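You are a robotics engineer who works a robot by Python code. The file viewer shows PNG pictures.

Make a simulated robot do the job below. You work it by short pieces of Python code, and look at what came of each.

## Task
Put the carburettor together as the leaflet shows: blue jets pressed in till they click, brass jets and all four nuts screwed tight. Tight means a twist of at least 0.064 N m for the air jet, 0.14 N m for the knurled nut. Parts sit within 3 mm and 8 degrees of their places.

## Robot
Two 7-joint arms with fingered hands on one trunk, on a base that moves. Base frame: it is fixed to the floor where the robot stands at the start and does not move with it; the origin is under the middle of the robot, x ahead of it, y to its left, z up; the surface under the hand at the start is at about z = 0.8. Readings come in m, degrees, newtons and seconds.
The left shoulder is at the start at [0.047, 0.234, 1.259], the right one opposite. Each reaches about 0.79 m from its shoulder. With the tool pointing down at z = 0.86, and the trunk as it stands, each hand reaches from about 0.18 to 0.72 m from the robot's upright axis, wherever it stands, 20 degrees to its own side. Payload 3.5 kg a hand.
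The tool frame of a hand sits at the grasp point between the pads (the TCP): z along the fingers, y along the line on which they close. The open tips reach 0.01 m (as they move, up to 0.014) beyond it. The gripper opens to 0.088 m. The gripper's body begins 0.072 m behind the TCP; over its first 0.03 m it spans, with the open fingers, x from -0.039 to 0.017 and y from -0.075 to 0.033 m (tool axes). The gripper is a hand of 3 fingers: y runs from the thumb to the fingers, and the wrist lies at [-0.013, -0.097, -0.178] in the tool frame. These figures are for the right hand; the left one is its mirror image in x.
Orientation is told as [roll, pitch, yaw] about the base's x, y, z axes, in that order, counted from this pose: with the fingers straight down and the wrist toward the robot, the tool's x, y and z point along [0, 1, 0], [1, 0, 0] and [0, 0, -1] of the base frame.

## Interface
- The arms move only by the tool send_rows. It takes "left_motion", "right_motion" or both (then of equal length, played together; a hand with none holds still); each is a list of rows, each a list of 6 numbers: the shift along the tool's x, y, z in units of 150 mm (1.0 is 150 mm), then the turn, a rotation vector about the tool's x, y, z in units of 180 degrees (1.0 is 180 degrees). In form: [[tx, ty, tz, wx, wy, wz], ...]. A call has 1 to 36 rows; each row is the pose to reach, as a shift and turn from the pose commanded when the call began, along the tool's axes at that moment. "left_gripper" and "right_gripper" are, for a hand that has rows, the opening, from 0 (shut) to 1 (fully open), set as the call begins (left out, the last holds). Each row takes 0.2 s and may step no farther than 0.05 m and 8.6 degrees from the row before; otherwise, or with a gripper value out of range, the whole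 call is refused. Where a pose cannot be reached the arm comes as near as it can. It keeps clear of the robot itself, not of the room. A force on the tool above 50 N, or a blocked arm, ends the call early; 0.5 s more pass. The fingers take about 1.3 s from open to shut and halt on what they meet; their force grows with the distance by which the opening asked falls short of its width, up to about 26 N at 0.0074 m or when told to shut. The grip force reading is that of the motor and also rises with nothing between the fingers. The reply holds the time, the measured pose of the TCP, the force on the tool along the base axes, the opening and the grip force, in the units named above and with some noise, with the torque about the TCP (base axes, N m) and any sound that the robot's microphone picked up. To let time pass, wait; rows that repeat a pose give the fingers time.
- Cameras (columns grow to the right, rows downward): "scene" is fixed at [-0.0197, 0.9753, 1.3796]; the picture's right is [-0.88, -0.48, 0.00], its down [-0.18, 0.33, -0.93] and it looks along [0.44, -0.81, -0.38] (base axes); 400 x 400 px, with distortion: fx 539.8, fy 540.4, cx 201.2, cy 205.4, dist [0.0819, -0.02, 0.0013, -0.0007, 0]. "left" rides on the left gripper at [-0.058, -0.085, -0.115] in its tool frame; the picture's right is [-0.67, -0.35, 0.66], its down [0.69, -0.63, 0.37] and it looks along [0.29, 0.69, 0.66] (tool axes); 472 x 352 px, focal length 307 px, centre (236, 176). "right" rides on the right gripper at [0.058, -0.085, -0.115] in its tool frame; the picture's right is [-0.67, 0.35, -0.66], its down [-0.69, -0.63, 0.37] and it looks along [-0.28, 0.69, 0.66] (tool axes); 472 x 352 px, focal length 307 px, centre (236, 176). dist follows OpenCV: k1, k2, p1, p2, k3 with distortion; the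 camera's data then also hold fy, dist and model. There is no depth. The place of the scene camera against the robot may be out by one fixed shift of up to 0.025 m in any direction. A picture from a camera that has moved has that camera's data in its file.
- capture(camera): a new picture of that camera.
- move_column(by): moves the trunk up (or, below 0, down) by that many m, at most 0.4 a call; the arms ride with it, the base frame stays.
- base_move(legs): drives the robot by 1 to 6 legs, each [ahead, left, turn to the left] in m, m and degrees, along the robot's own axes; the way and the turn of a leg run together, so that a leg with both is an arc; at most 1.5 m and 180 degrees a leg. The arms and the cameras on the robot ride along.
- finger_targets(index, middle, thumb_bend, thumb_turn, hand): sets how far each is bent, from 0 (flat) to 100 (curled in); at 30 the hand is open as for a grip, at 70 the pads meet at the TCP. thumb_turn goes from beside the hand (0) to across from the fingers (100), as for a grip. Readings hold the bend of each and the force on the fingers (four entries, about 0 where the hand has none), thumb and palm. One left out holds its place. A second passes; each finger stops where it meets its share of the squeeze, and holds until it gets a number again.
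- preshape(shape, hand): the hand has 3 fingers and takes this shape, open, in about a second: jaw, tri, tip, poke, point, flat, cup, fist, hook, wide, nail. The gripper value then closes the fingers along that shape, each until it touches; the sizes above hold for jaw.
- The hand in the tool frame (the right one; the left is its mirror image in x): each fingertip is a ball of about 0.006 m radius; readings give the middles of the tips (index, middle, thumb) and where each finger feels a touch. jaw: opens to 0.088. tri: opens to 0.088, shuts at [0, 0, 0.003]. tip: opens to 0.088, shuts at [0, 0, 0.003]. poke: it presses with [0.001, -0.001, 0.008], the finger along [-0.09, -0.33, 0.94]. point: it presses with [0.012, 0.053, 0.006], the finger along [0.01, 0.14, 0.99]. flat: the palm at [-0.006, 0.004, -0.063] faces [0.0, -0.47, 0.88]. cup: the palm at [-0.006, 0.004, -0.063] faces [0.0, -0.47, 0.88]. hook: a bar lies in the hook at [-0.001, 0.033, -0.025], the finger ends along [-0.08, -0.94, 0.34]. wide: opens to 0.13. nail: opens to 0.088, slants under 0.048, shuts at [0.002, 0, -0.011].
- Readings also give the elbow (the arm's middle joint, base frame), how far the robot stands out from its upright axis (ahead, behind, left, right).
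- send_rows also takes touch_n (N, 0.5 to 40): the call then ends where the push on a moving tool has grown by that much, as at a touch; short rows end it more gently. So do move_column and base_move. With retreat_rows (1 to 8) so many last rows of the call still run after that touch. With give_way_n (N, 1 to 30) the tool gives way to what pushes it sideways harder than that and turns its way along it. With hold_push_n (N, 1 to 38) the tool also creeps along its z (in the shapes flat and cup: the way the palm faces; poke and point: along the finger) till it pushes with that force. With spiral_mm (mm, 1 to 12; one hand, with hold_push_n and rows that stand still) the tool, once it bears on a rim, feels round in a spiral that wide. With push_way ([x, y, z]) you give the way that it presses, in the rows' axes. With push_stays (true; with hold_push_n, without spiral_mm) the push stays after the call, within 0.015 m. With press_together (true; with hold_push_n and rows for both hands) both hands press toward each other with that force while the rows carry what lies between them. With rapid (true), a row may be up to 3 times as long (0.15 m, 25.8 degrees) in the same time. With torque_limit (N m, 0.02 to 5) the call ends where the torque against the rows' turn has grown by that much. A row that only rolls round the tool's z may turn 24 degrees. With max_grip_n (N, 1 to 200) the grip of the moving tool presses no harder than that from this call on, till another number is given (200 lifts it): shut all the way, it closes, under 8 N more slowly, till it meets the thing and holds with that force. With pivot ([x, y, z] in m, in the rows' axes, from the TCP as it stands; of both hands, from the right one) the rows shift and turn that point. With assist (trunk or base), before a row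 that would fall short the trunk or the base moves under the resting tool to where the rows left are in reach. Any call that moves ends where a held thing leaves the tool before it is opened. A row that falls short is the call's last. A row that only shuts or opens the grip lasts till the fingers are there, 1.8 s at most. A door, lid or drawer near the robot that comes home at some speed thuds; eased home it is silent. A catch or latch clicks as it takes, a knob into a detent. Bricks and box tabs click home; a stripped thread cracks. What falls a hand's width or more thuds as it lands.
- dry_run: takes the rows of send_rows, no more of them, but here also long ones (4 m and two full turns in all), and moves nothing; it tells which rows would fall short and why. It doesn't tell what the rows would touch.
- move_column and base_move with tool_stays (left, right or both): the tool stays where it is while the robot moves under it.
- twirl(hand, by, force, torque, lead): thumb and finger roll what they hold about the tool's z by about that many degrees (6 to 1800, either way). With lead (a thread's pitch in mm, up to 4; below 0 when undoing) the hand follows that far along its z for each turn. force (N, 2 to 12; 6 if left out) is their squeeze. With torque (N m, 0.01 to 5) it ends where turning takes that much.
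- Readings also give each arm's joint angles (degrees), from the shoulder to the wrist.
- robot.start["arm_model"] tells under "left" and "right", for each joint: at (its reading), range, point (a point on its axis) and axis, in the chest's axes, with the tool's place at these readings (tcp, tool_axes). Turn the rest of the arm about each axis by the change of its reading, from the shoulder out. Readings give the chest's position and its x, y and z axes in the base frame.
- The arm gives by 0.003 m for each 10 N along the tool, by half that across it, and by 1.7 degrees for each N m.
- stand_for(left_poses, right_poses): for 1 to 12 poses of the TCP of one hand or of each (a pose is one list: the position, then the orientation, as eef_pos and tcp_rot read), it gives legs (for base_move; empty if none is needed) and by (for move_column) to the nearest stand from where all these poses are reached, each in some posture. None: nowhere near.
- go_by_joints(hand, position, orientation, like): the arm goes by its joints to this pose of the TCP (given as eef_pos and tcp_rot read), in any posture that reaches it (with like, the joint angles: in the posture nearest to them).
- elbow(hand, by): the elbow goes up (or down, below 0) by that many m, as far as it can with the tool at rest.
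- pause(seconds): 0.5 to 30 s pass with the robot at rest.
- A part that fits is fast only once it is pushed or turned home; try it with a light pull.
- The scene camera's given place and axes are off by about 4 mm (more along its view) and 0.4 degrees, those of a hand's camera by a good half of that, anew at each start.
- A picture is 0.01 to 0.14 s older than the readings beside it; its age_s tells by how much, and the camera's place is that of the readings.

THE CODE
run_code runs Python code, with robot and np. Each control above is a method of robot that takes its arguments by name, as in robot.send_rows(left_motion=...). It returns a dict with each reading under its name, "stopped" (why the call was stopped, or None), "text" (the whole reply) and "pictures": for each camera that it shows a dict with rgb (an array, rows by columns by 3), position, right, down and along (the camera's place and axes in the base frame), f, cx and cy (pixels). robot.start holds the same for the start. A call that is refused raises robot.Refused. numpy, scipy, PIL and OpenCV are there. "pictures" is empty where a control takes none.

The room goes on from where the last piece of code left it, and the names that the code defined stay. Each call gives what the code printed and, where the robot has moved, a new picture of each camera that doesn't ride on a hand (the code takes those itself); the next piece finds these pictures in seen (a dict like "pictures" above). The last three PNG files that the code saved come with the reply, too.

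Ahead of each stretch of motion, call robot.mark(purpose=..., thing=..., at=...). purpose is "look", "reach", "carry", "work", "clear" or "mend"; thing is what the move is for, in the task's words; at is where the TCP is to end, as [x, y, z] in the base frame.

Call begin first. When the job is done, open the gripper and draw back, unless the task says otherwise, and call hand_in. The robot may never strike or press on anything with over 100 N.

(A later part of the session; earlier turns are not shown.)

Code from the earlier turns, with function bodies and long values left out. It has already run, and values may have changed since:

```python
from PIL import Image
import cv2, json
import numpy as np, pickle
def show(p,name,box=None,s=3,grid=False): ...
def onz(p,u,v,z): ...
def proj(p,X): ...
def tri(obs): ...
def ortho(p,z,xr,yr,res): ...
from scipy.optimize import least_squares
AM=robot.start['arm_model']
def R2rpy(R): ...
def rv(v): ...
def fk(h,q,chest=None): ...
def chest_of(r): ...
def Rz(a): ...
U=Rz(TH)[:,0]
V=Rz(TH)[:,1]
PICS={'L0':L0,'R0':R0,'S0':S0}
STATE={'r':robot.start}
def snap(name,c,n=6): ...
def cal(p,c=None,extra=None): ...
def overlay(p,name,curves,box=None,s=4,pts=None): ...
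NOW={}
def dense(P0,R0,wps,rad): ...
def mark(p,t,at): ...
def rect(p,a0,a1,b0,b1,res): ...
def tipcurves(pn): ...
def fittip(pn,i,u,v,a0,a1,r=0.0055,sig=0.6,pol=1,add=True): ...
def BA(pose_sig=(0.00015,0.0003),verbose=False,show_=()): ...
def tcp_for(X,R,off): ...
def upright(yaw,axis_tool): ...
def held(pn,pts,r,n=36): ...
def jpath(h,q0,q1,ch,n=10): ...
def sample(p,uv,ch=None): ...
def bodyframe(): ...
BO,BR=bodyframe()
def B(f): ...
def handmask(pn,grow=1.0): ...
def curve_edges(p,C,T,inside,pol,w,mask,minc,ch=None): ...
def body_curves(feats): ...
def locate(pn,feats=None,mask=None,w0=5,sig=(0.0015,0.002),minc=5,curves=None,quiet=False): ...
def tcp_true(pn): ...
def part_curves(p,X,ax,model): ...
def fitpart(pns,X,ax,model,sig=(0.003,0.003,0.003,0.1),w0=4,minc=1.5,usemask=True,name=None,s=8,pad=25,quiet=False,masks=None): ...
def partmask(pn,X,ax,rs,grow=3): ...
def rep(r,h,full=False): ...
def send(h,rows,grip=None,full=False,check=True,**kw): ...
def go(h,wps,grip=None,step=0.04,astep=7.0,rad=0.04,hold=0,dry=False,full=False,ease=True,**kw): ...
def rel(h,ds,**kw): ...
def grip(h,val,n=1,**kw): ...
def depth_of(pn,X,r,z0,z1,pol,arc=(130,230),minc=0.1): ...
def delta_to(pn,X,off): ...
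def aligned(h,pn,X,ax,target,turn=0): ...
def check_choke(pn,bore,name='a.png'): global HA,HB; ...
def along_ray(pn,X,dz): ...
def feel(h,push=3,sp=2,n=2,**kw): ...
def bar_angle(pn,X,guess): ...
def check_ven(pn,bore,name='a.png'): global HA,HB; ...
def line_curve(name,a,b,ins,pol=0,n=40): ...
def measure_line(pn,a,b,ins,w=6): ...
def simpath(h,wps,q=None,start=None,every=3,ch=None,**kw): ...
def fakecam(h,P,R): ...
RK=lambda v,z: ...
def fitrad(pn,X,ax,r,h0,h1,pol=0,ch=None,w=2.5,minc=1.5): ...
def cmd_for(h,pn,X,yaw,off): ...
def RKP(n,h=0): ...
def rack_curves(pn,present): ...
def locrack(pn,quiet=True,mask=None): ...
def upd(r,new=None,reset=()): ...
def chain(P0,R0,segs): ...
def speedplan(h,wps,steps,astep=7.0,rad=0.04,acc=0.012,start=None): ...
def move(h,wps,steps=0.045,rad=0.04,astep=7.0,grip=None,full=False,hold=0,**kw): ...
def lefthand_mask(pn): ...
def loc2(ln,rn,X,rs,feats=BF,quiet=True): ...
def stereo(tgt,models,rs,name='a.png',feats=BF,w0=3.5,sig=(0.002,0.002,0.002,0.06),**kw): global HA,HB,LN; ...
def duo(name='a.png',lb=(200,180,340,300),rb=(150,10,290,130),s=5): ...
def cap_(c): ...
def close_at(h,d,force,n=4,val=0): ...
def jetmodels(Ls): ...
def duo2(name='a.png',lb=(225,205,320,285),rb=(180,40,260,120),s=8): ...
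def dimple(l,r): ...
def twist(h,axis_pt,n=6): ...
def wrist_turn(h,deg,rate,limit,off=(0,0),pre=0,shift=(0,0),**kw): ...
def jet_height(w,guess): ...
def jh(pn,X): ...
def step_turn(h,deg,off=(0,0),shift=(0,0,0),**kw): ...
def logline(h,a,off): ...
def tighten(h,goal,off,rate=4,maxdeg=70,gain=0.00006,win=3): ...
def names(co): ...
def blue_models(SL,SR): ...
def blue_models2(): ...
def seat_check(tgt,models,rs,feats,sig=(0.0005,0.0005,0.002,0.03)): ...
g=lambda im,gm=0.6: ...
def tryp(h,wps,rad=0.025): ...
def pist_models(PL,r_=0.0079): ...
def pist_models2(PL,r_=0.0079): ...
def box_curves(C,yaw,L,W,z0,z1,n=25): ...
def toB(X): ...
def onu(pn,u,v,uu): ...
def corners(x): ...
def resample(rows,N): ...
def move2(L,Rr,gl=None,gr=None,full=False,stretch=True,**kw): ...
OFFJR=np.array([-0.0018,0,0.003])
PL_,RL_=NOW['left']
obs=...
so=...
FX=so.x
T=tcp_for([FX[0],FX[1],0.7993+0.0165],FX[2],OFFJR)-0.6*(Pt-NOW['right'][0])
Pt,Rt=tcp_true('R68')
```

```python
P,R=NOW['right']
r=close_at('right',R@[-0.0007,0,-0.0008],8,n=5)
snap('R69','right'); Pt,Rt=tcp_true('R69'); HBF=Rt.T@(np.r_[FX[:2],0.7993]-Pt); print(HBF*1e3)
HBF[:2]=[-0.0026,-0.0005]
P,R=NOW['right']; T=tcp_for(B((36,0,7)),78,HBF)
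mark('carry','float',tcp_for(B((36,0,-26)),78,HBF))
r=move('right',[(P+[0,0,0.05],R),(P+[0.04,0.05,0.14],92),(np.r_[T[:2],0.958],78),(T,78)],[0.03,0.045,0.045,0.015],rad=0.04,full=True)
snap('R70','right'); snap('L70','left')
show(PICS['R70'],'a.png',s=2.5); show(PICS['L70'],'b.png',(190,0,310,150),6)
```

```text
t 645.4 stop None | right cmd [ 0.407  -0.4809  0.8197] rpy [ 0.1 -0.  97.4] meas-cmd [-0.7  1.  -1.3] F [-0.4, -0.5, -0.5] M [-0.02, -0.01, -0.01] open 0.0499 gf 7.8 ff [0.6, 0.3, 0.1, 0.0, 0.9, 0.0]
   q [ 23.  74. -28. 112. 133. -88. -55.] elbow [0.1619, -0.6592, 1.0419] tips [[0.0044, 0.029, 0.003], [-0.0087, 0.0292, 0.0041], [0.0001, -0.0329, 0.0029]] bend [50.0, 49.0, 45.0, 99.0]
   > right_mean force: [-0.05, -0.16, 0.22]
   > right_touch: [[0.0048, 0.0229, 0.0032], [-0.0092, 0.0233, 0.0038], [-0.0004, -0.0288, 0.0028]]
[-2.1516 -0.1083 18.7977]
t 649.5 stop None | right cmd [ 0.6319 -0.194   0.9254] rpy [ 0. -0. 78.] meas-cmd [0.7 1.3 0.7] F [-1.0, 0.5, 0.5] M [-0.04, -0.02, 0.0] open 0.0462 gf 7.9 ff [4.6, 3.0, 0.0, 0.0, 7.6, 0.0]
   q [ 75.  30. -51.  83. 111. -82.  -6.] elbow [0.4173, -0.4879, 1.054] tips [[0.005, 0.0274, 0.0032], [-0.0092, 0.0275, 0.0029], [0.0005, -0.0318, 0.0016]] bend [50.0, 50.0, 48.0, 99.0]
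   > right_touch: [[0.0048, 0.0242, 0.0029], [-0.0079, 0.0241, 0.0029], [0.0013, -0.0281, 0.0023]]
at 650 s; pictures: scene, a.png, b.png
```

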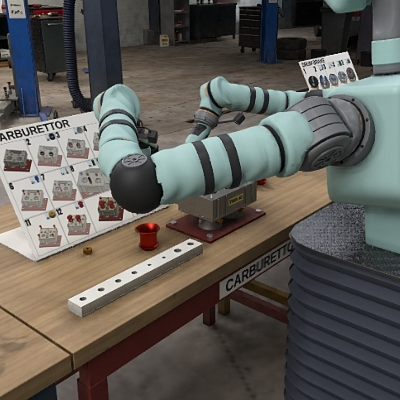

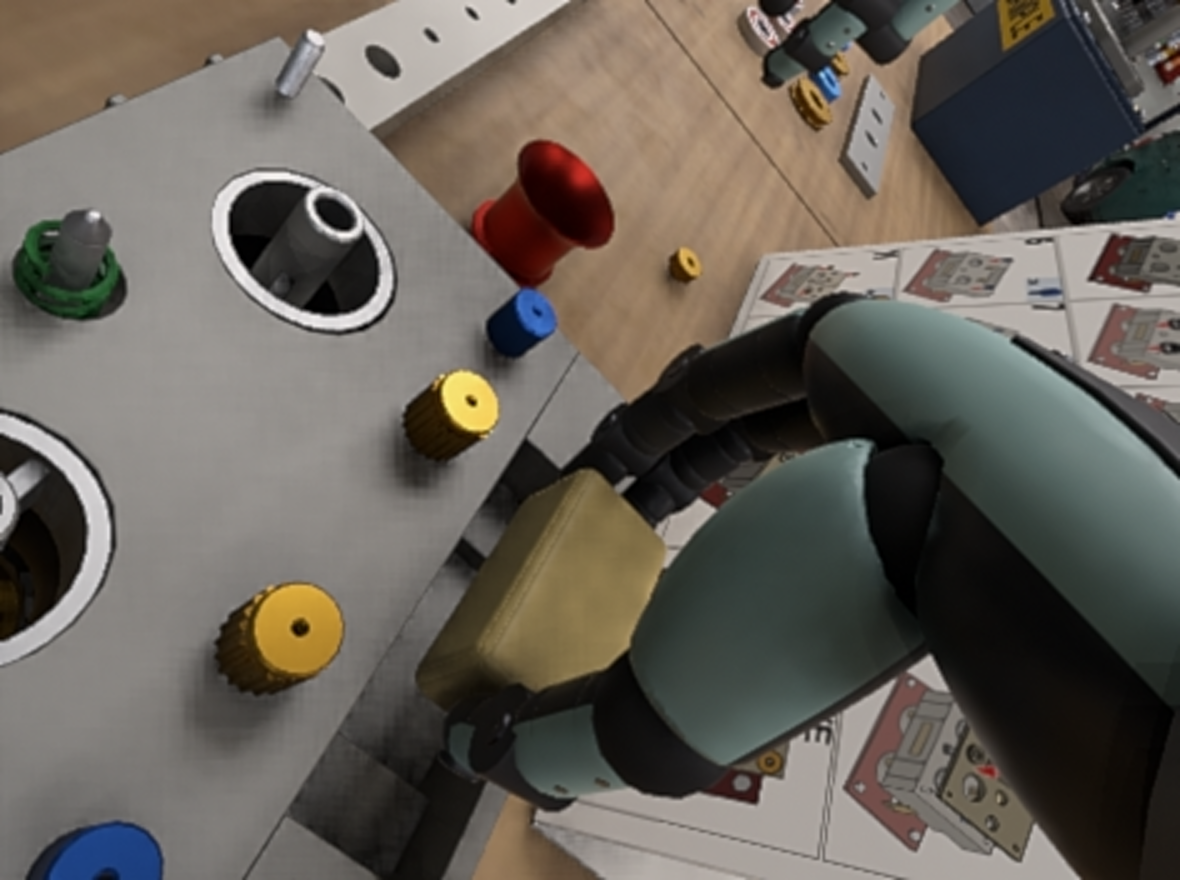

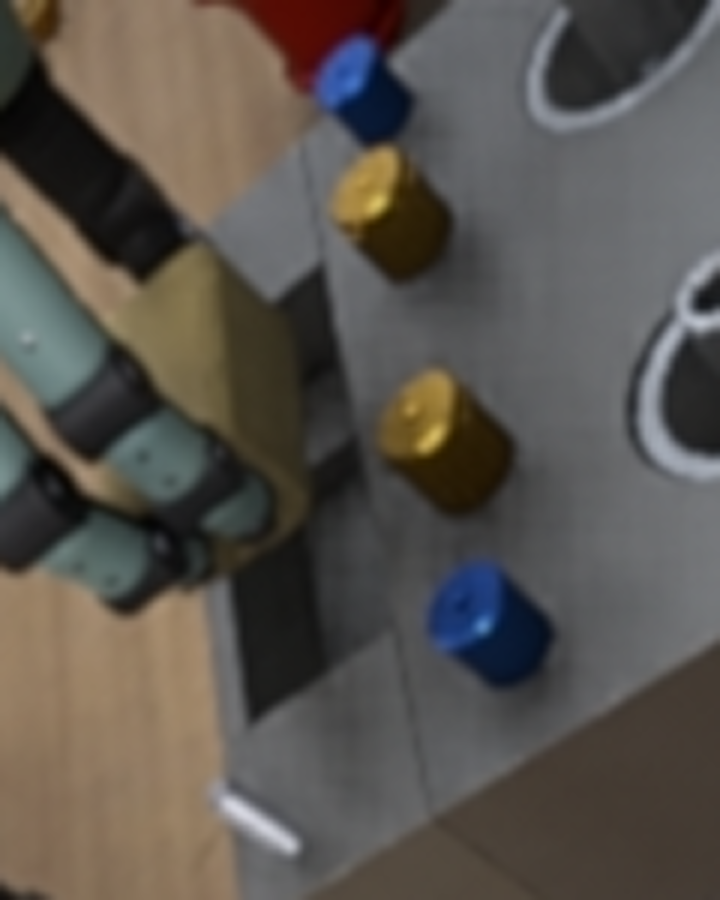

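```python
def boxmask(pn,C,yaw,L,W,z0,z1,grow=4):
    p=cal(pn); m=np.zeros(p['rgb'].shape[:2],np.uint8); uv=proj(p,np.vstack(box_curves(C,yaw,L,W,z0,z1)))
    cv2.fillConvexPoly(m,cv2.convexHull(np.round(uv).astype(np.int32)),255); return cv2.dilate(m,np.ones((2*grow+1,)*2))>0
C=B((36,0,7))
locate('R70',feats=['boreL','boreR','edges','chamber'],mask=boxmask('R70',C,78,0.05,0.027,C[2],C[2]+0.022))
locate('L70',feats=['boreL','boreR','edges','chamber'],mask=boxmask('L70',C,78,0.09,0.04,C[2],C[2]+0.06))
Pt,Rt=tcp_true('R70'); print('true-cmd',(Pt-NOW['right'][0])*1e3,R2rpy(Rt))
def corners3(x):
    Rb=rv([np.radians(x[4]),np.radians(x[5]),0])@Rz(x[3]); c=np.array(x[:3])
    return {(i,j,k):c+Rb@[0.025*i,0.0135*j,0.0225*k] for i in (1,-1) for j in (1,-1) for k in (0,1)}
x0=np.r_[Pt+Rt@(HBF+[0,-0.0015,0]),78,0,0]; K=corners3(x0); print(toB(x0[:3]))
def edges3(K):
    out=[]
    for a in K:
        for b in K:
            if a<b and sum(p!=q for p,q in zip(a,b))==1: out.append(np.linspace(K[a],K[b],22))
    return out
ims=[overlay(n,None,edges3(K)+[c[1] for c in body_curves(['chamber'])],box=b,s=s_) for n,b,s_ in (('R70',(150,165,290,305),6),('L70',(190,25,270,130),8))]
Image.fromarray(g(np.hstack(ims),0.7)).save('a.png')
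```

```text
R70 cam adj mm [1.06 0.37 1.26] deg [-0.15  0.01  0.02] {'boreL': (42, 0.31), 'boreR': (24, 0.37), 'left': (32, 0.07), 'near': (18, 0.07), 'chn': (25, 0.12)}
L70 cam adj mm [-0.01 -1.6  -0.52] deg [0.08 0.09 0.04] {'boreL': (25, 0.17), 'boreR': (12, 0.64), 'left': (40, 0.07), 'right': (9, 0.13), 'near': (16, 0.06), 'chL': (12, 0.18)}
true-cmd [1.6839 0.9473 1.5224] [ 0.2153 -0.1559 77.9684]
[37.5238  0.328   8.7447]
at 650 s; pictures: a.png
```

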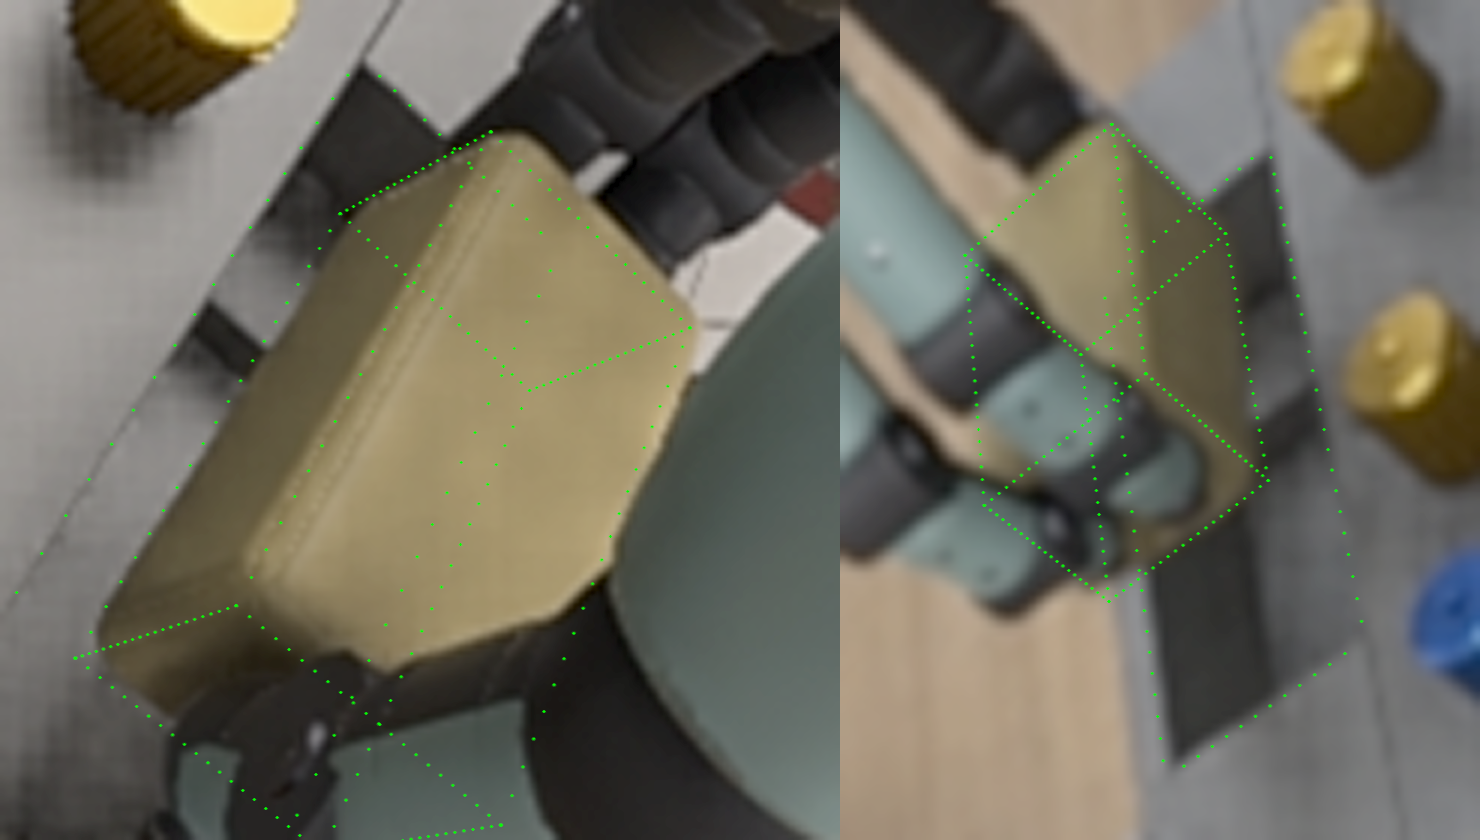

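```python
P,R=NOW['right']; d=BR@np.array([-0.0014,-0.0009,0]); zF=P[2]-0.0347
r=move('right',[(P+d+[0,0,-0.004],R),(P+d+[0,0,-0.037],R)],[0.004,0.005],rad=0.001,touch_n=3.5,full=True)
print('above floor',(NOW['right'][0][2]-zF)*1e3)
snap('R71','right'); snap('L71','left')
ims=[overlay(n,None,[],box=b,s=s_) for n,b,s_ in (('R71',(150,150,300,320),5),('L71',(190,25,270,130),8))]
Image.fromarray(g(np.hstack([i[:840] for i in ims]),0.7)).save('a.png')
```

```text
t 651.8 stop stopped in row 9 (right hand): the force on the tool changed by as much as was asked; the commanded pose now lies on the row's line, as far along as the tool got | right cmd [ 0.6304 -0.195   0.8966] rpy [ 0.2 -0.2 77.9] meas-cmd [0. 0. 0.] F [0.0, -0.1, -0.6] M [0.0, -0.02, -0.01] open 0.0461 gf 7.4 ff [4.6, 3.1, 0.0, 0.1, 7.6, 0.0]
   q [ 72.  29. -52.  83. 108. -80.  -9.] elbow [0.4099, -0.487, 1.0374] tips [[0.005, 0.0274, 0.0032], [-0.0092, 0.0275, 0.0029], [0.0005, -0.0318, 0.0016]] bend [50.0, 50.0, 49.0, 99.0]
   > right_touch: [[0.0051, 0.024, 0.003], [-0.0093, 0.0236, 0.0032], [0.0002, -0.0278, 0.0035]]
   > stopped in row 9 (right hand): the force on the tool changed by as much as was asked; the commanded pose now lies on the row's line, as far along as the tool got
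above floor 5.890397792549407
at 652 s; pictures: scene, a.png
```

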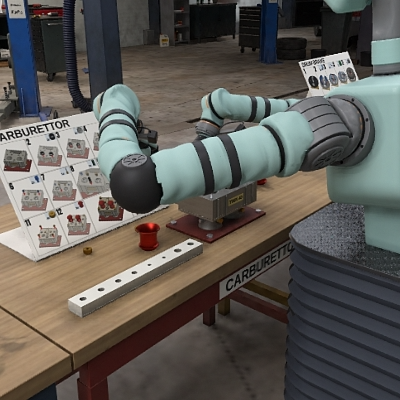

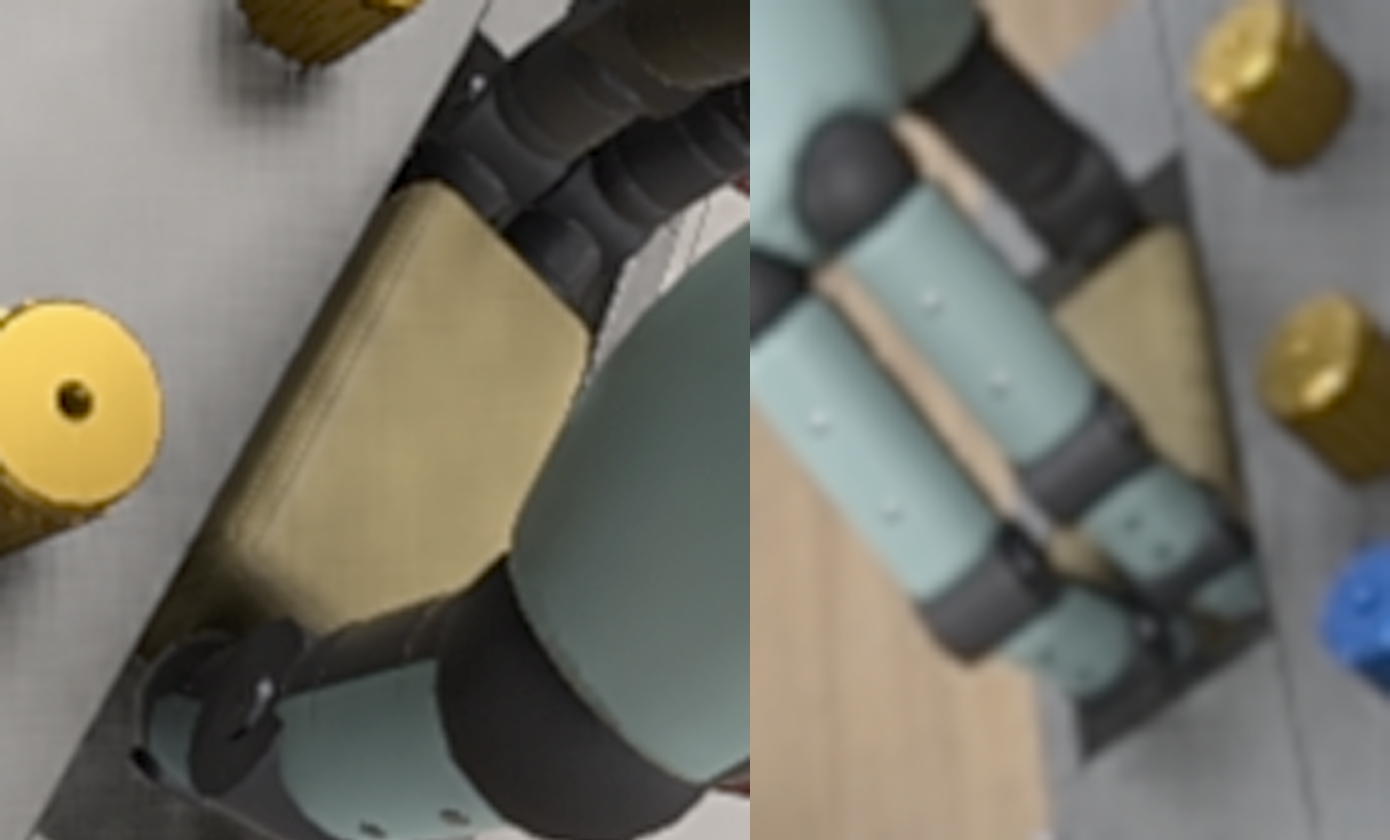

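```python
C=B((36,0,-20))
locate('R71',feats=['boreL','boreR','edges','chamber'],mask=boxmask('R71',C,78,0.05,0.027,C[2]+0.02,C[2]+0.022,1))
locate('L71',feats=['boreL','boreR','edges','chamber'],mask=boxmask('L71',C,78,0.09,0.04,C[2]+0.02,C[2]+0.08))
Pt,Rt=tcp_true('R71'); print('true-cmd',(Pt-NOW['right'][0])*1e3,R2rpy(Rt),'tcp',toB(Pt))
for t in STATE['r']['right_fingertips']+STATE['r']['right_touch']: print(np.round(toB(Pt+Rt@np.array(t)),1))
x0=np.r_[Pt+Rt@(HBF+[0,-0.0007,0]),78,0,0]; K=corners3(x0); print(toB(x0[:3]))
ims=[overlay(n,None,edges3(K)+[c[1] for c in body_curves(['chamber'])],box=b,s=s_) for n,b,s_ in (('R71',(150,150,300,320),6),('L71',(200,40,270,130),12))]
Image.fromarray(g(np.hstack([i[:1020] for i in ims]),0.7)).save('a.png')
```

```text
R71 cam adj mm [0.22 0.89 0.01] deg [-0.08 -0.11  0.03] {'boreL': (53, 0.28), 'boreR': (29, 0.61), 'left': (27, 0.13), 'chn': (21, 0.05), 'chR': (9, 0.08)}
L71 cam adj mm [ 0.02 -1.59 -0.66] deg [0.07 0.08 0.04] {'boreL': (24, 0.15), 'boreR': (12, 0.75), 'left': (40, 0.08), 'right': (8, 0.11), 'near': (16, 0.04)}
true-cmd [ 0.3526 -0.1749  0.2223] [ 0.0782 -0.2239 77.9459] tcp [32.6869 -0.3944 -2.5523]
[27.7 27.  -5.6]
[41.9 27.1 -5.4]
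[ 32.1 -32.2  -4.3]
[27.6 23.6 -5.5]
[42.  23.2 -5.7]
[ 32.5 -28.2  -6.2]
[ 35.26    -1.5238 -21.358 ]
at 652 s; pictures: a.png
```

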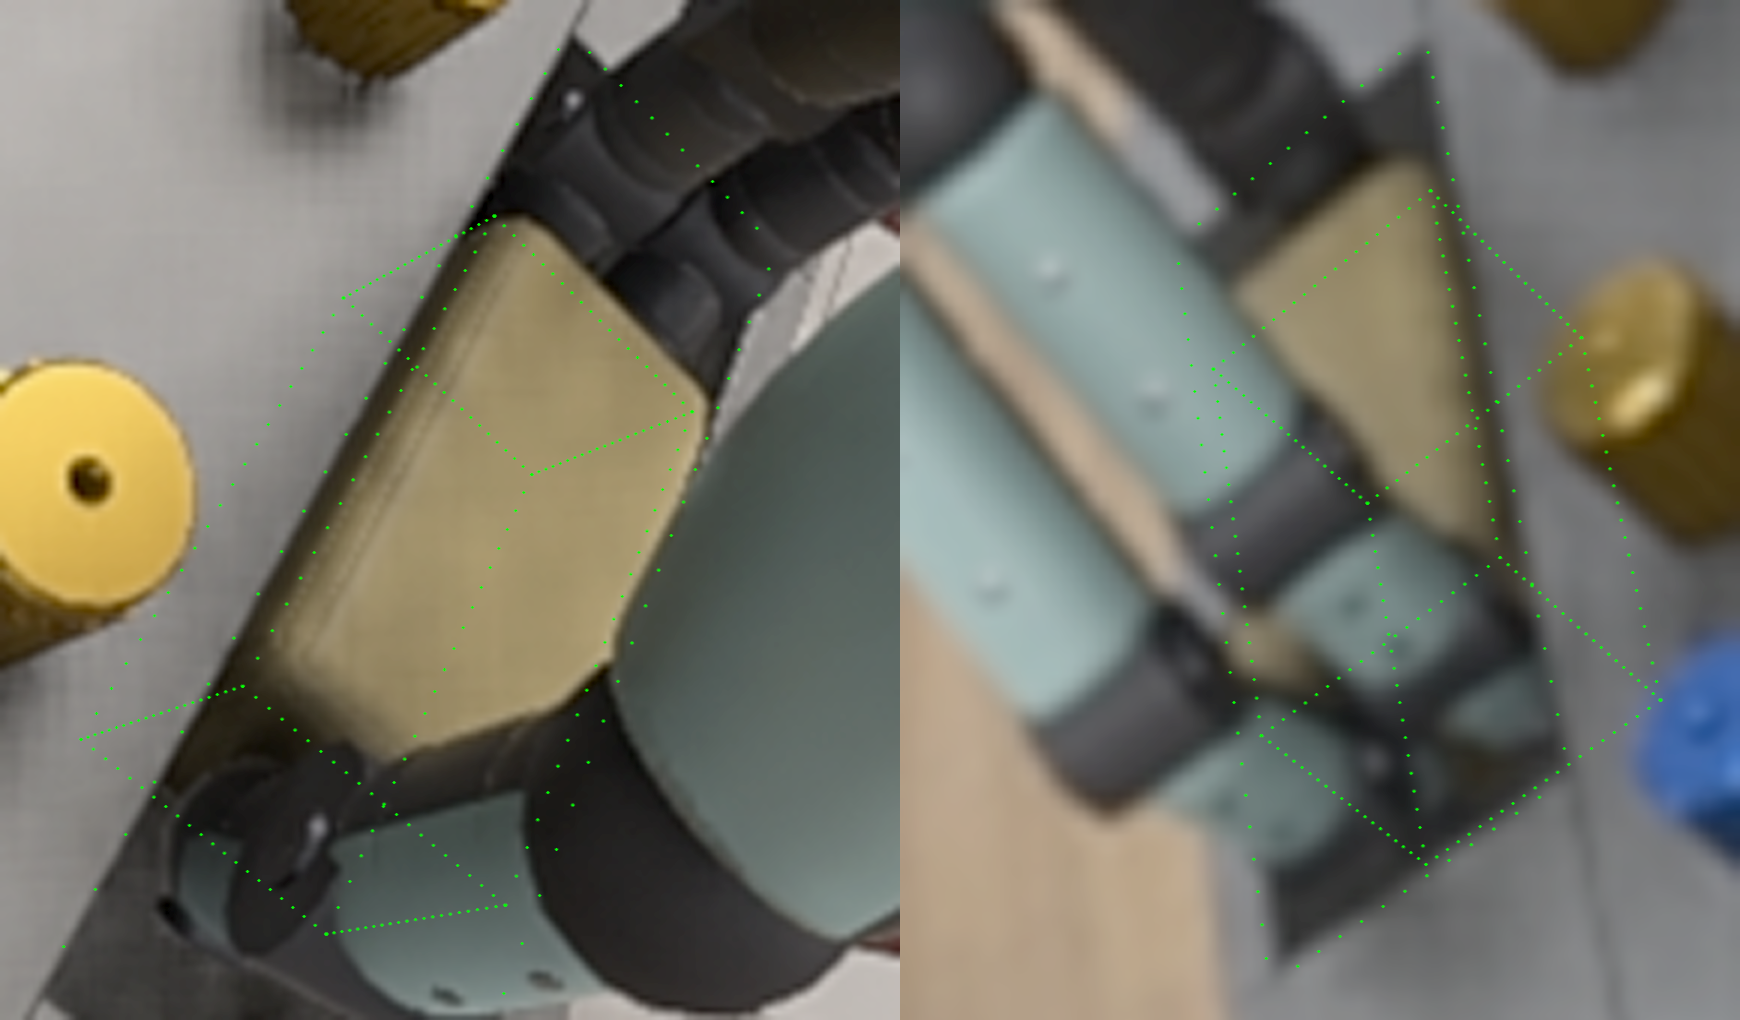

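```python
P,R=NOW['right']; d=BR@np.array([0.0011,0.0022,0])
r=move('right',[(P+d+[0,0,0.0003],R),(P+d+[0,0,-0.0085],R)],[0.002,0.0025],rad=0.0007,touch_n=3.5,full=True)
print('went down',(NOW['right'][0][2]-P[2])*1e3)
snap('R72','right'); snap('L72','left')
locate('R72',feats=['boreL','boreR','edges','chamber'],mask=boxmask('R72',C,78,0.05,0.027,C[2]+0.018,C[2]+0.02,1)); Pt,Rt=tcp_true('R72'); print('tcp',toB(Pt))
for t in STATE['r']['right_touch']: print(np.round(toB(Pt+Rt@np.array(t)),1) if t else t)
ims=[overlay(n,None,[],box=b,s=s_) for n,b,s_ in (('R72',(150,150,300,320),5),('L72',(190,25,270,130),8))]
Image.fromarray(g(np.hstack([i[:840] for i in ims]),0.7)).save('a.png')
```

```text
t 653.7 stop stopped in row 5 (right hand): the force on the tool changed by as much as was asked; the commanded pose now lies on the row's line, as far along as the tool got | right cmd [ 0.6321 -0.193   0.89  ] rpy [ 0.2 -0.3 78. ] meas-cmd [0. 0. 0.] F [0.9, 0.2, 1.6] M [0.02, 0.03, 0.05] open 0.0461 gf 7.9 ff [4.3, 4.8, 0.1, 0.1, 8.3, 0.1]
   q [ 72.  28. -52.  82. 108. -80. -10.] elbow [0.4113, -0.484, 1.0356] tips [[0.005, 0.0274, 0.0032], [-0.0092, 0.0275, 0.0029], [0.0005, -0.0318, 0.0016]] bend [50.0, 50.0, 49.0, 99.0]
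   > right_touch: [[0.0054, 0.024, 0.0032], [-0.0088, 0.025, 0.0047], [0.0008, -0.0289, 0.0026]]
   > stopped in row 5 (right hand): the force on the tool changed by as much as was asked; the commanded pose now lies on the row's line, as far along as the tool got
went down -6.566508918226743
R72 cam adj mm [1.54 0.44 0.43] deg [-0.11 -0.12 -0.07] {'boreL': (48, 0.27), 'boreR': (28, 0.18), 'left': (26, 0.15), 'chn': (21, 0.06), 'chR': (8, 0.89)}
tcp [34.2391  2.0476 -9.2927]
[ 28.9  26.1 -12.4]
[ 43.1  27.1 -13.9]
[ 33.4 -26.8 -12. ]
at 654 s; pictures: scene, a.png
```

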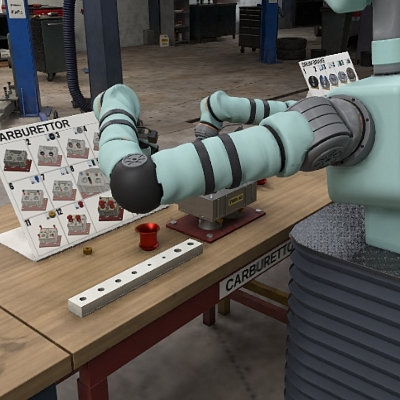

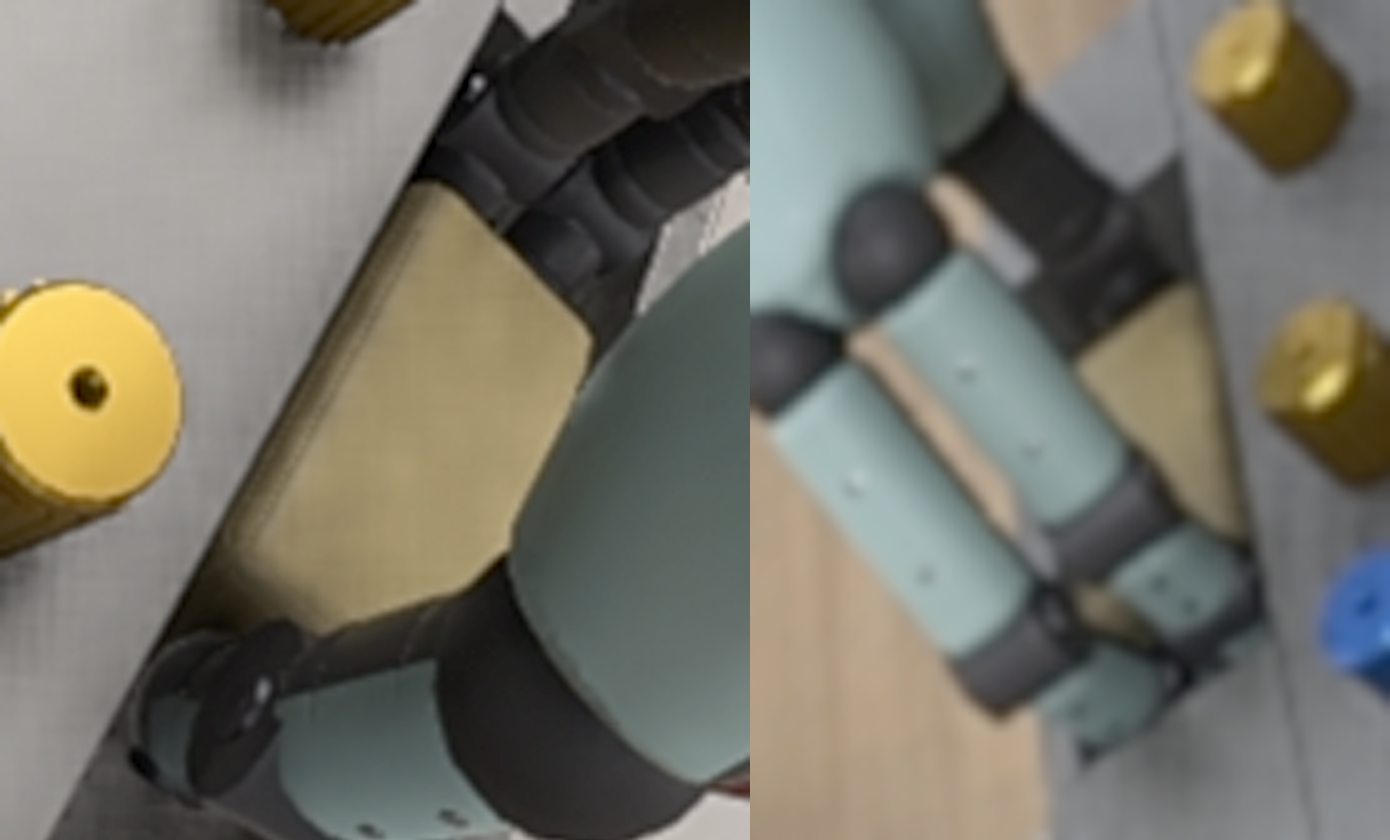

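```python
mark('clear','float',NOW['right'][0]+[0,0,0.05])
r=grip('right',0.62,2)
C0=np.array([0.9,-0.385,0.815]); L=[]
for n in PICS:
    p=cal(n); uv=proj(p,C0)[0]
    if (C0-p['position'])@p['along']>0.02 and 15<uv[0]<p['rgb'].shape[1]-15 and 15<uv[1]<p['rgb'].shape[0]-15:
        hid=p['cam']!='scene' and handmask(n)[int(uv[1]),int(uv[0])]
        if not hid: L.append(n); print(n,np.round(uv),round(float(np.linalg.norm(C0-p['position'])),3),np.round(p['position'],2))
print(AM['right']['range'],AM['left']['range'])
```

```text
t 655.2 stop None | right cmd [ 0.6321 -0.193   0.89  ] rpy [ 0.2 -0.3 78. ] meas-cmd [-0.6 -1.3  0.5] F [0.0, -2.6, 1.7] M [0.06, -0.04, -0.03] open 0.055 gf 0.0 ff [0.0, 4.3, 0.0, 0.0, 0.0, 0.0]
   q [ 71.  28. -52.  82. 108. -80. -10.] elbow [0.4118, -0.4806, 1.0321] tips [[0.005, 0.032, 0.0037], [-0.0089, 0.0306, 0.0033], [0.0011, -0.037, 0.0018]] bend [46.0, 48.0, 43.0, 99.0]
   > right_mean force: [-0.27, -1.01, 1.97]
   > right_touch: [-, [-0.0082, 0.0295, 0.0097], -]
R0 [240.  78.] 0.766 [ 0.24 -0.33  1.21]
S0 [153. 173.] 1.721 [-0.02  0.96  1.37]
L1 [341. 113.] 0.631 [ 0.51 -0.26  1.29]
L2 [318.  83.] 0.562 [ 0.51 -0.25  1.19]
R5 [220.  40.] 0.571 [ 0.41 -0.27  1.09]
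R19 [265. 107.] 0.341 [ 0.69 -0.17  0.99]
R20 [302.  77.] 0.32 [ 0.69 -0.17  0.94]
L7 [201. 103.] 0.507 [ 0.49 -0.22  1.06]
L31 [204. 101.] 0.505 [ 0.48 -0.22  1.05]
Lx [191.  94.] 0.491 [ 0.49 -0.22  1.02]
Rx [341. 283.] 0.516 [ 0.46 -0.43  1.08]
tmpleft [170. 104.] 0.572 [ 0.43 -0.16  1.05]
tmpright [341. 282.] 0.517 [ 0.46 -0.43  1.08]
L32 [222.  66.] 0.518 [ 0.5  -0.16  1.05]
L33 [222.  71.] 0.52 [ 0.49 -0.16  1.05]
L37 [200. 103.] 0.505 [ 0.49 -0.22  1.06]
R38 [342. 284.] 0.515 [ 0.46 -0.43  1.08]
L41 [232.  49.] 0.51 [ 0.51 -0.17  1.05]
L50 [231.  29.] 0.517 [ 0.51 -0.12  1.03]
L51 [183. 114.] 0.587 [ 0.43 -0.16  1.08]
L52 [195. 119.] 0.586 [ 0.43 -0.16  1.08]
L53 [158. 132.] 0.496 [ 0.49 -0.2   1.03]
L42 [194. 116.] 0.499 [ 0.48 -0.26  1.06]
L43 [183. 109.] 0.494 [ 0.48 -0.26  1.05]
L44 [175. 105.] 0.486 [ 0.48 -0.26  1.03]
L45 [174. 104.] 0.486 [ 0.48 -0.26  1.03]
L46 [174. 104.] 0.487 [ 0.48 -0.26  1.03]
L47 [236.  35.] 0.525 [ 0.51 -0.12  1.05]
L48 [239.  36.] 0.525 [ 0.51 -0.12  1.04]
L49 [232.  29.] 0.518 [ 0.51 -0.12  1.02]
R62 [342. 284.] 0.515 [ 0.46 -0.43  1.08]
L64 [184. 113.] 0.586 [ 0.43 -0.16  1.08]
L65 [170. 105.] 0.573 [ 0.43 -0.16  1.05]
L66 [169. 104.] 0.573 [ 0.43 -0.16  1.05]
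S1 [152. 173.] 1.721 [-0.02  0.96  1.37]
[[-66.0, 170.0], [-23.0, 147.0], [-147.0, 147.0], [2.0, 144.0], [-164.0, 164.0], [-164.0, 164.0], [-172.0, 172.0]] [[-66.0, 170.0], [-23.0, 147.0], [-147.0, 147.0], [2.0, 144.0], [-164.0, 164.0], [-164.0, 164.0], [-172.0, 172.0]]
at 655 s; pictures: scene
```

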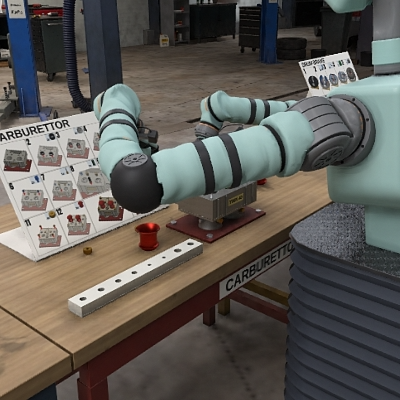

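```python
def crop(n,X,rad,size=620,cur=()):
    p=cal(n); uv=proj(p,X)[0]; k=int(rad*p['f']/((X-p['position'])@p['along'])); x0,y0=int(uv[0])-k,int(uv[1])-k; x0=max(x0,0); y0=max(y0,0)
    im=overlay(n,None,cur,box=(x0,y0,x0+2*k,y0+2*k),s=size/(2*k)); out=np.zeros((size+2,size+2,3),np.uint8); h,w=min(size,im.shape[0]),min(size,im.shape[1]); out[:h,:w]=im[:h,:w]; print(n,(x0,y0),round(size/(2*k),3)); return out
ims=[crop(n,C0,0.11) for n in ('R19','R20','L44','L2','R0','L47')]
Image.fromarray(np.vstack([np.hstack(ims[:3]),np.hstack(ims[3:])])).save('a.png')
```

```text
R19 (162, 4) 3.039
R20 (189, 0) 2.743
L44 (102, 32) 4.306
L2 (253, 19) 4.844
R0 (193, 32) 6.739
L47 (166, 0) 4.429
at 655 s; pictures: a.png
```

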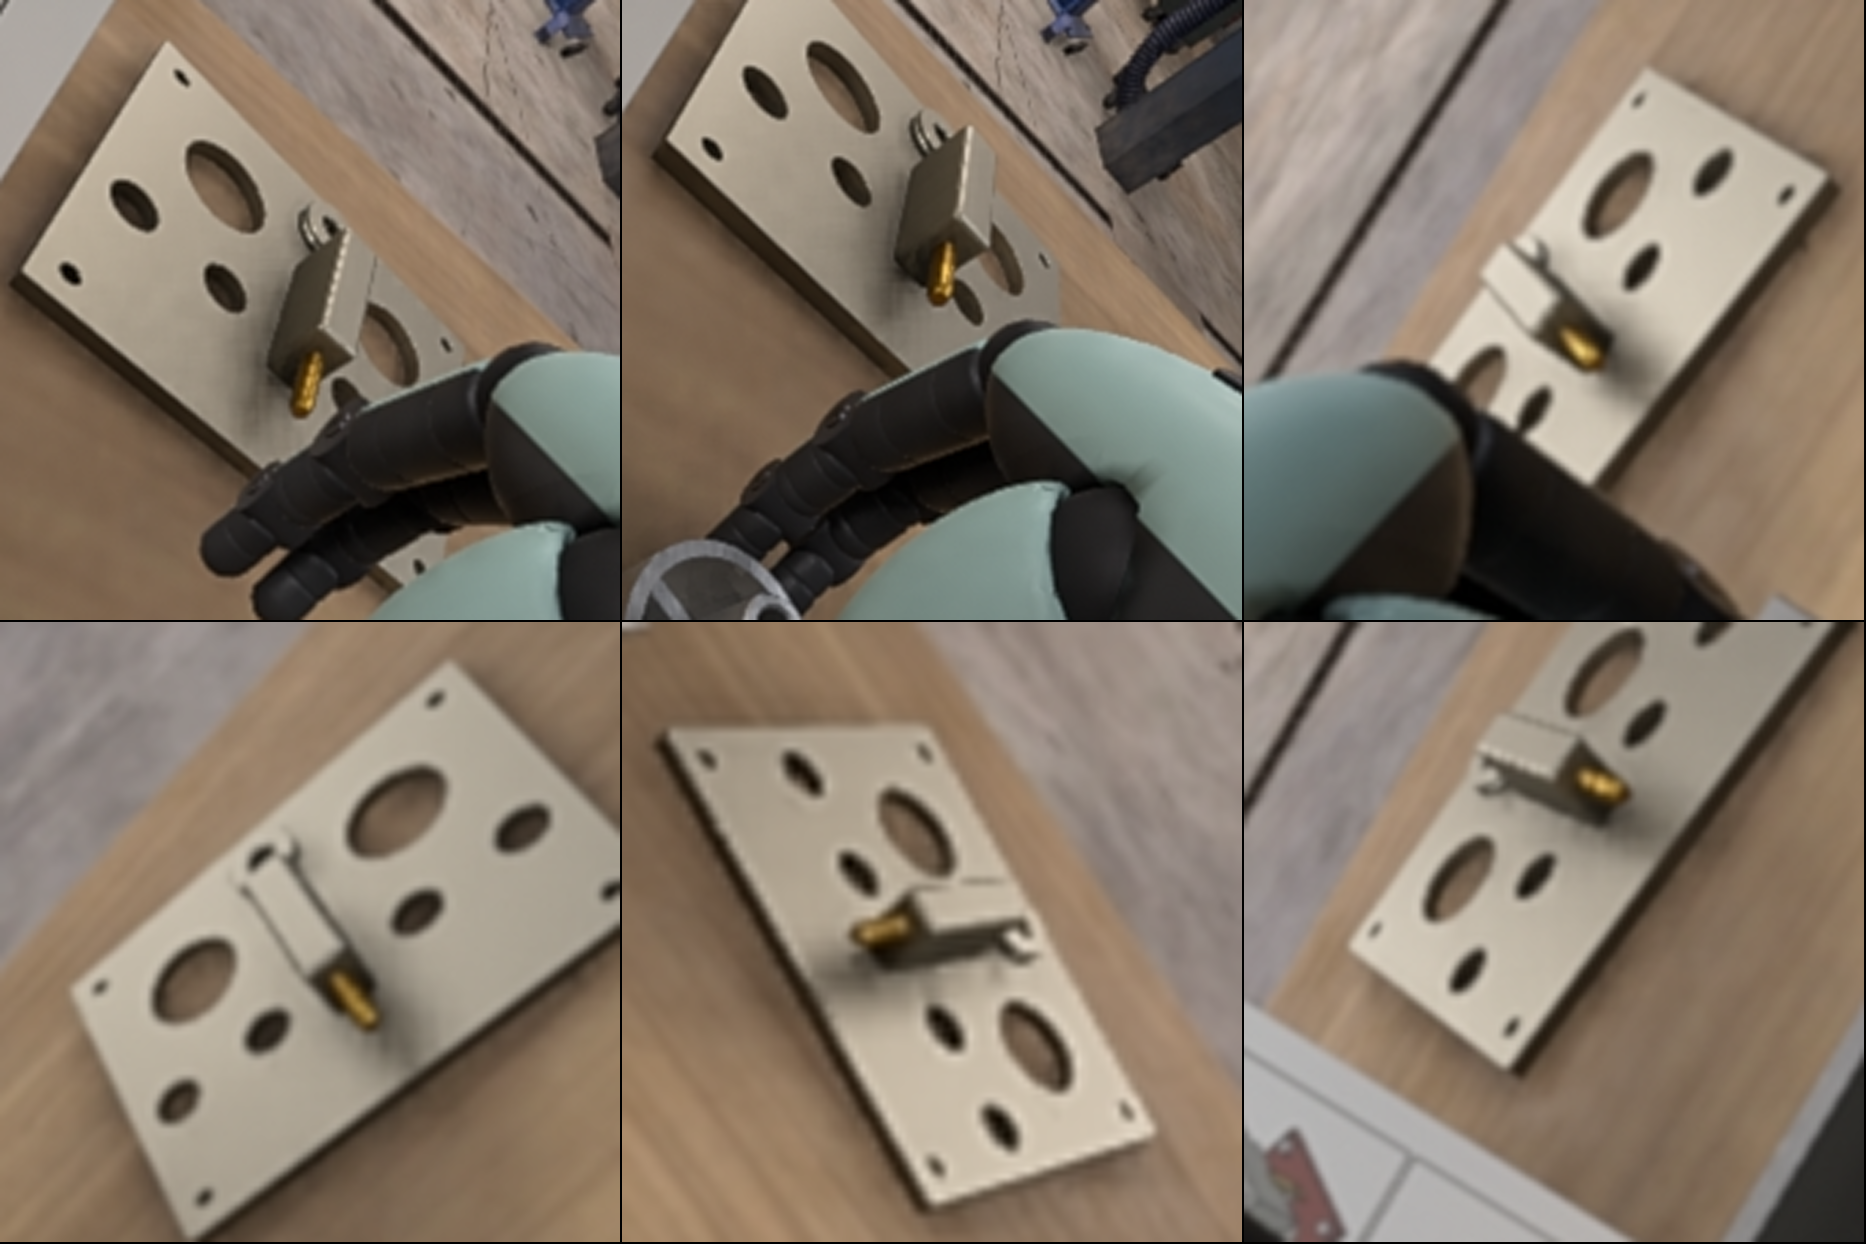

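```python
CO=np.array([0.8872,-0.3788,0.8075]); CY=157.4
def CV(p,CO_=None,CY_=None): return (CO if CO_ is None else CO_)+Rz(CY if CY_ is None else CY_)@(np.array(p,float)*1e-3)
def toC(X): return Rz(CY).T@(X-CO)*1e3
def px(n,u,v):
    o,s_,ox,oy={'R19':((162,4),3.039,0,0),'R20':((189,0),2.743,622,0),'L44':((102,32),4.306,1244,0),'L2':((253,19),4.844,0,622),'R0':((193,32),6.739,622,622),'L47':((166,0),4.429,1244,622)}[n]
    return (cal(n),o[0]+(u-ox+.5)/s_-.5,o[1]+(v-oy+.5)/s_-.5)
for nm,ob in {'farL':[('R19',347,228),('R20',968,127),('L2',243,880),('L47',1480,748),('L44',1481,273)],'farR':[('R19',377,252),('R20',996,152),('L2',280,857),('L47',1503,713),('L44',1507,241)],
 'nearL':[('R19',322,332),('R20',958,218),('L2',308,985),('L47',1553,776),('L44',1533,335)],'nearR':[('R19',355,362),('R20',990,248),('L2',345,958),('L47',1578,735),('L44',1560,300)],'spig':[('R19',302,405),('R20',938,294),('L2',370,1020),('L47',1620,795),('L44',1595,360)],
 'c_nearL':[('R19',22,272),('R20',667,140),('L47',1513,1067)],'c_farL':[('R19',165,42),('L2',72,993),('L47',1349,945)]}.items():
    X,e=tri([px(*o) for o in ob]); print(nm,np.round(toC(X),1),np.round(np.abs(e).max(),1))
for n,u,v in [('R19',225,187),('R19',225,287),('R19',134,205),('R19',70,272),('R19',181,77),('R19',446,344),('R19',322,228)]:
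    print(np.round(toC(onz(*px(n,u,v),0.8075)),1))
im=ortho(cal('R19'),0.8075,(0.78,1.02),(-0.5,-0.26),0.00025); Image.fromarray(im).save('a.png')
```

```text
farL [-41.1  -6.5  25.6] 0.8
farR [-38.9   7.5  26.9] 1.4
nearL [21.8 -7.2 27.3] 1.2
nearR [23.6  6.9 28.7] 1.1
spig [40.5  0.6 14.8] 0.7
c_nearL [ 52.3 -88.6  -5.1] 1.5
c_farL [-87.8 -89.4   1.2] 0.4
[-46.1 -45.6   0. ]
[ -0.2 -31.6   0. ]
[  0.2 -71.5   0. ]
[ 45.6 -78.6   0. ]
[-80.  -78.4   0. ]
[-80.8  77.5   0. ]
[-75.3  -0.9   0. ]
at 655 s; pictures: a.png
```

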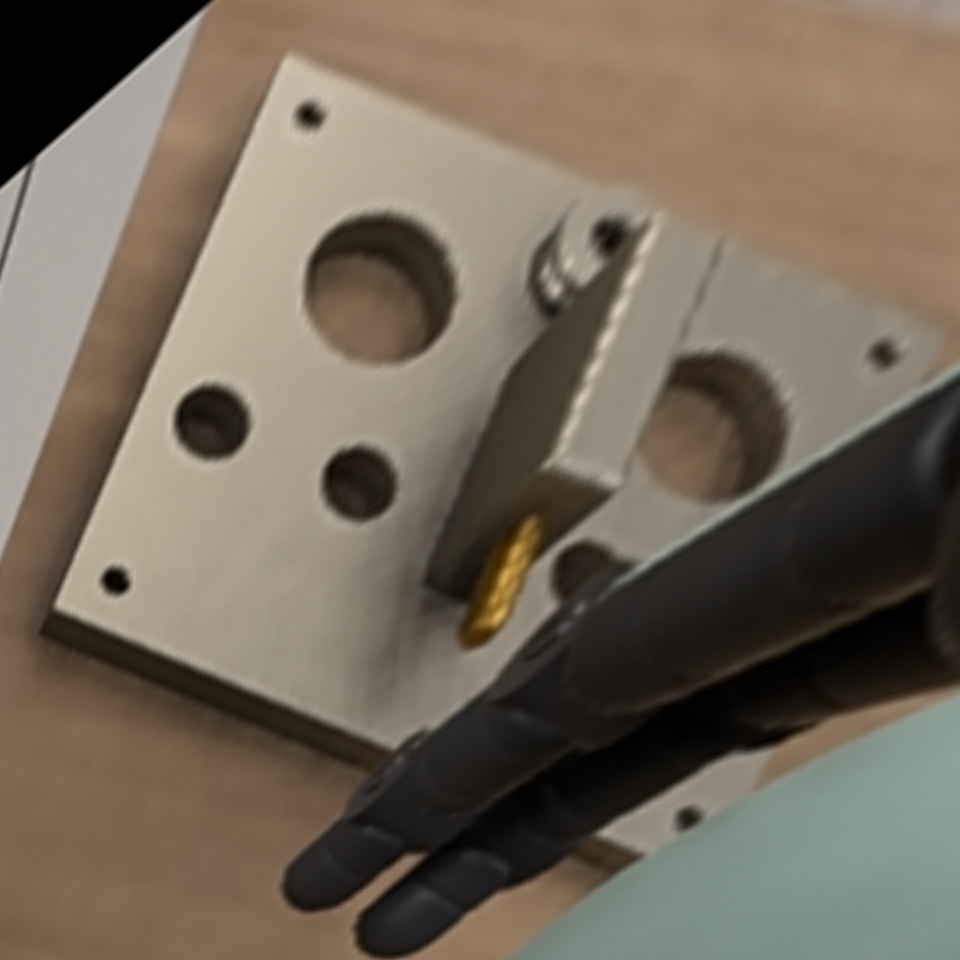

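```python
GP=(-15,0,15)
def pose_pick(yaw,h='right'): return list(map(float,np.r_[tcp_for(CV(GP),yaw,[-0.002 if h=='right' else 0.002,0,0.003]),0,0,(yaw+180)%360-180]))
def pose_place(yaw,h='right',dz=0): return list(map(float,np.r_[tcp_for(B((GP[0],0,8+GP[2]+dz)),yaw,[-0.002 if h=='right' else 0.002,0,0.003]),0,0,(yaw+180)%360-180]))
for h in ('right','left'):
    for yp,yq in ((67.4,-102),(-112.6,78)):
        for nm,ps in (('pick',[pose_pick(yp,h)]),('place',[pose_place(yq,h),pose_place(yq,h,30)]),('both',[pose_pick(yp,h),pose_place(yq,h),pose_place(yq,h,30)])):
            s=robot.stand_for(**{h+'_poses':ps}); print(h,yp,nm,s['text'].replace('\n',' | ')[:300])
print(robot.start['text'][-700:])
```

```text
right 67.4 pick legs: [[0.15, 0.0, 0.0], [0.0, 0.0, 15.0]] | by: -0.1
right 67.4 place legs: [[0.0, 0.0, 15.0]] | by: 0.0
right 67.4 both legs: [[0.15, 0.0, 0.0], [0.0, 0.0, 15.0]] | by: -0.1
right -112.6 pick legs: [[0.15, 0.15, 0.0], [0.0, 0.0, 15.0]] | by: -0.1
right -112.6 place legs: [] | by: 0.0
right -112.6 both legs: [[0.075, 0.0, 0.0], [0.0, 0.0, 30.0]] | by: -0.1
left 67.4 pick legs: [[0.075, -0.075, 0.0], [0.0, 0.0, -60.0]] | by: -0.1
left 67.4 place legs: [] | by: 0.0
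left 67.4 both legs: [[0.075, -0.075, 0.0], [0.0, 0.0, -60.0]] | by: -0.1
left -112.6 pick legs: [[0.075, 0.0, 0.0], [0.0, 0.0, -60.0]] | by: -0.1
left -112.6 place legs: [] | by: -0.1
left -112.6 both legs: [[0.15, 0.0, 0.0], [0.0, 0.0, -15.0]] | by: -0.1
, 0.2, 0.0]
right_contact_force: [-0.9, -0.1, -0.6]
right_moment: [0.0, 0.01, 0.0]
right_opening: 0.0873
right_gripper_force: 0.1
right_shape: jaw
right_bend: [30.0, 30.0, 30.0, 97.0]
right_finger forces: [0.0, 0.1, 0.1, 0.0, 0.0, 0.0]
right_fingertips: [[0.0055, 0.0494, 0.0021], [-0.0094, 0.0497, 0.0031], [-0.0004, -0.0498, 0.0009]]
right_joint angles: [8.3, 146.8, -33.8, 139.2, 54.1, -9.0, 86.8]
right_elbow: [0.0401, -0.4182, 1.4861]
trunk travel left (down, up): [-0.316, 0.138]
robot x, y, heading: [-0.0011, 0.0021, -0.2]
stands out: [0.549, 0.23, 0.355, 0.492]
chest position: [-0.0121, -0.0021, 1.2417]
chest axes: [[0.9985, 0.0001, -0.0542], [0.0, 1.0, 0.0011], [0.0542, -0.0011, 0.9985]]
at 655 s; pictures: scene
```

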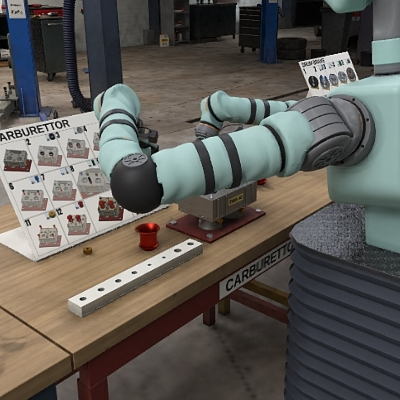

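```python
r=STATE['r']; ch=chest_of(r); q=np.array(r['right_joint angles'])
P_,R_,pts,axs=fk('right',q,ch); print(np.round(pts,3)); print(np.round(np.linalg.norm(np.diff(pts,axis=0),axis=1),3), R_.T@axs[6])
for e in (2,20,40,139): qq=q.copy(); qq[3]=e; pp=fk('right',qq,ch)[2]; print(e,np.linalg.norm(pp[5]-pp[1]))
print(r['robot x, y, heading'],r['chest position'],r['stands out'],r['trunk travel left (down, up)'],U,V)
snap('S2','scene',4); show(PICS['S2'],'a.png',(200,60,400,400),3)
```

```text
[[ 0.146 -0.303  1.134]
 [ 0.154 -0.37   1.144]
 [ 0.227 -0.41   1.109]
 [ 0.413 -0.482  1.035]
 [ 0.494 -0.432  1.038]
 [ 0.624 -0.29   1.07 ]
 [ 0.631 -0.257  1.027]]
[0.067 0.09  0.213 0.096 0.194 0.055] [-0.      0.6018  0.7987]
2 0.5879375125160603
20 0.5881375060477182
40 0.5713988600777821
139 0.26008767440687336
[0.1268, -0.1248, -11.4] [0.1445, -0.1277, 1.1381] [0.578, 0.253, 0.569, 0.367] [-0.214, 0.24] [ 0.9792 -0.2028 -0.    ] [0.2028 0.9792 0.    ]
at 655 s; pictures: a.png
```

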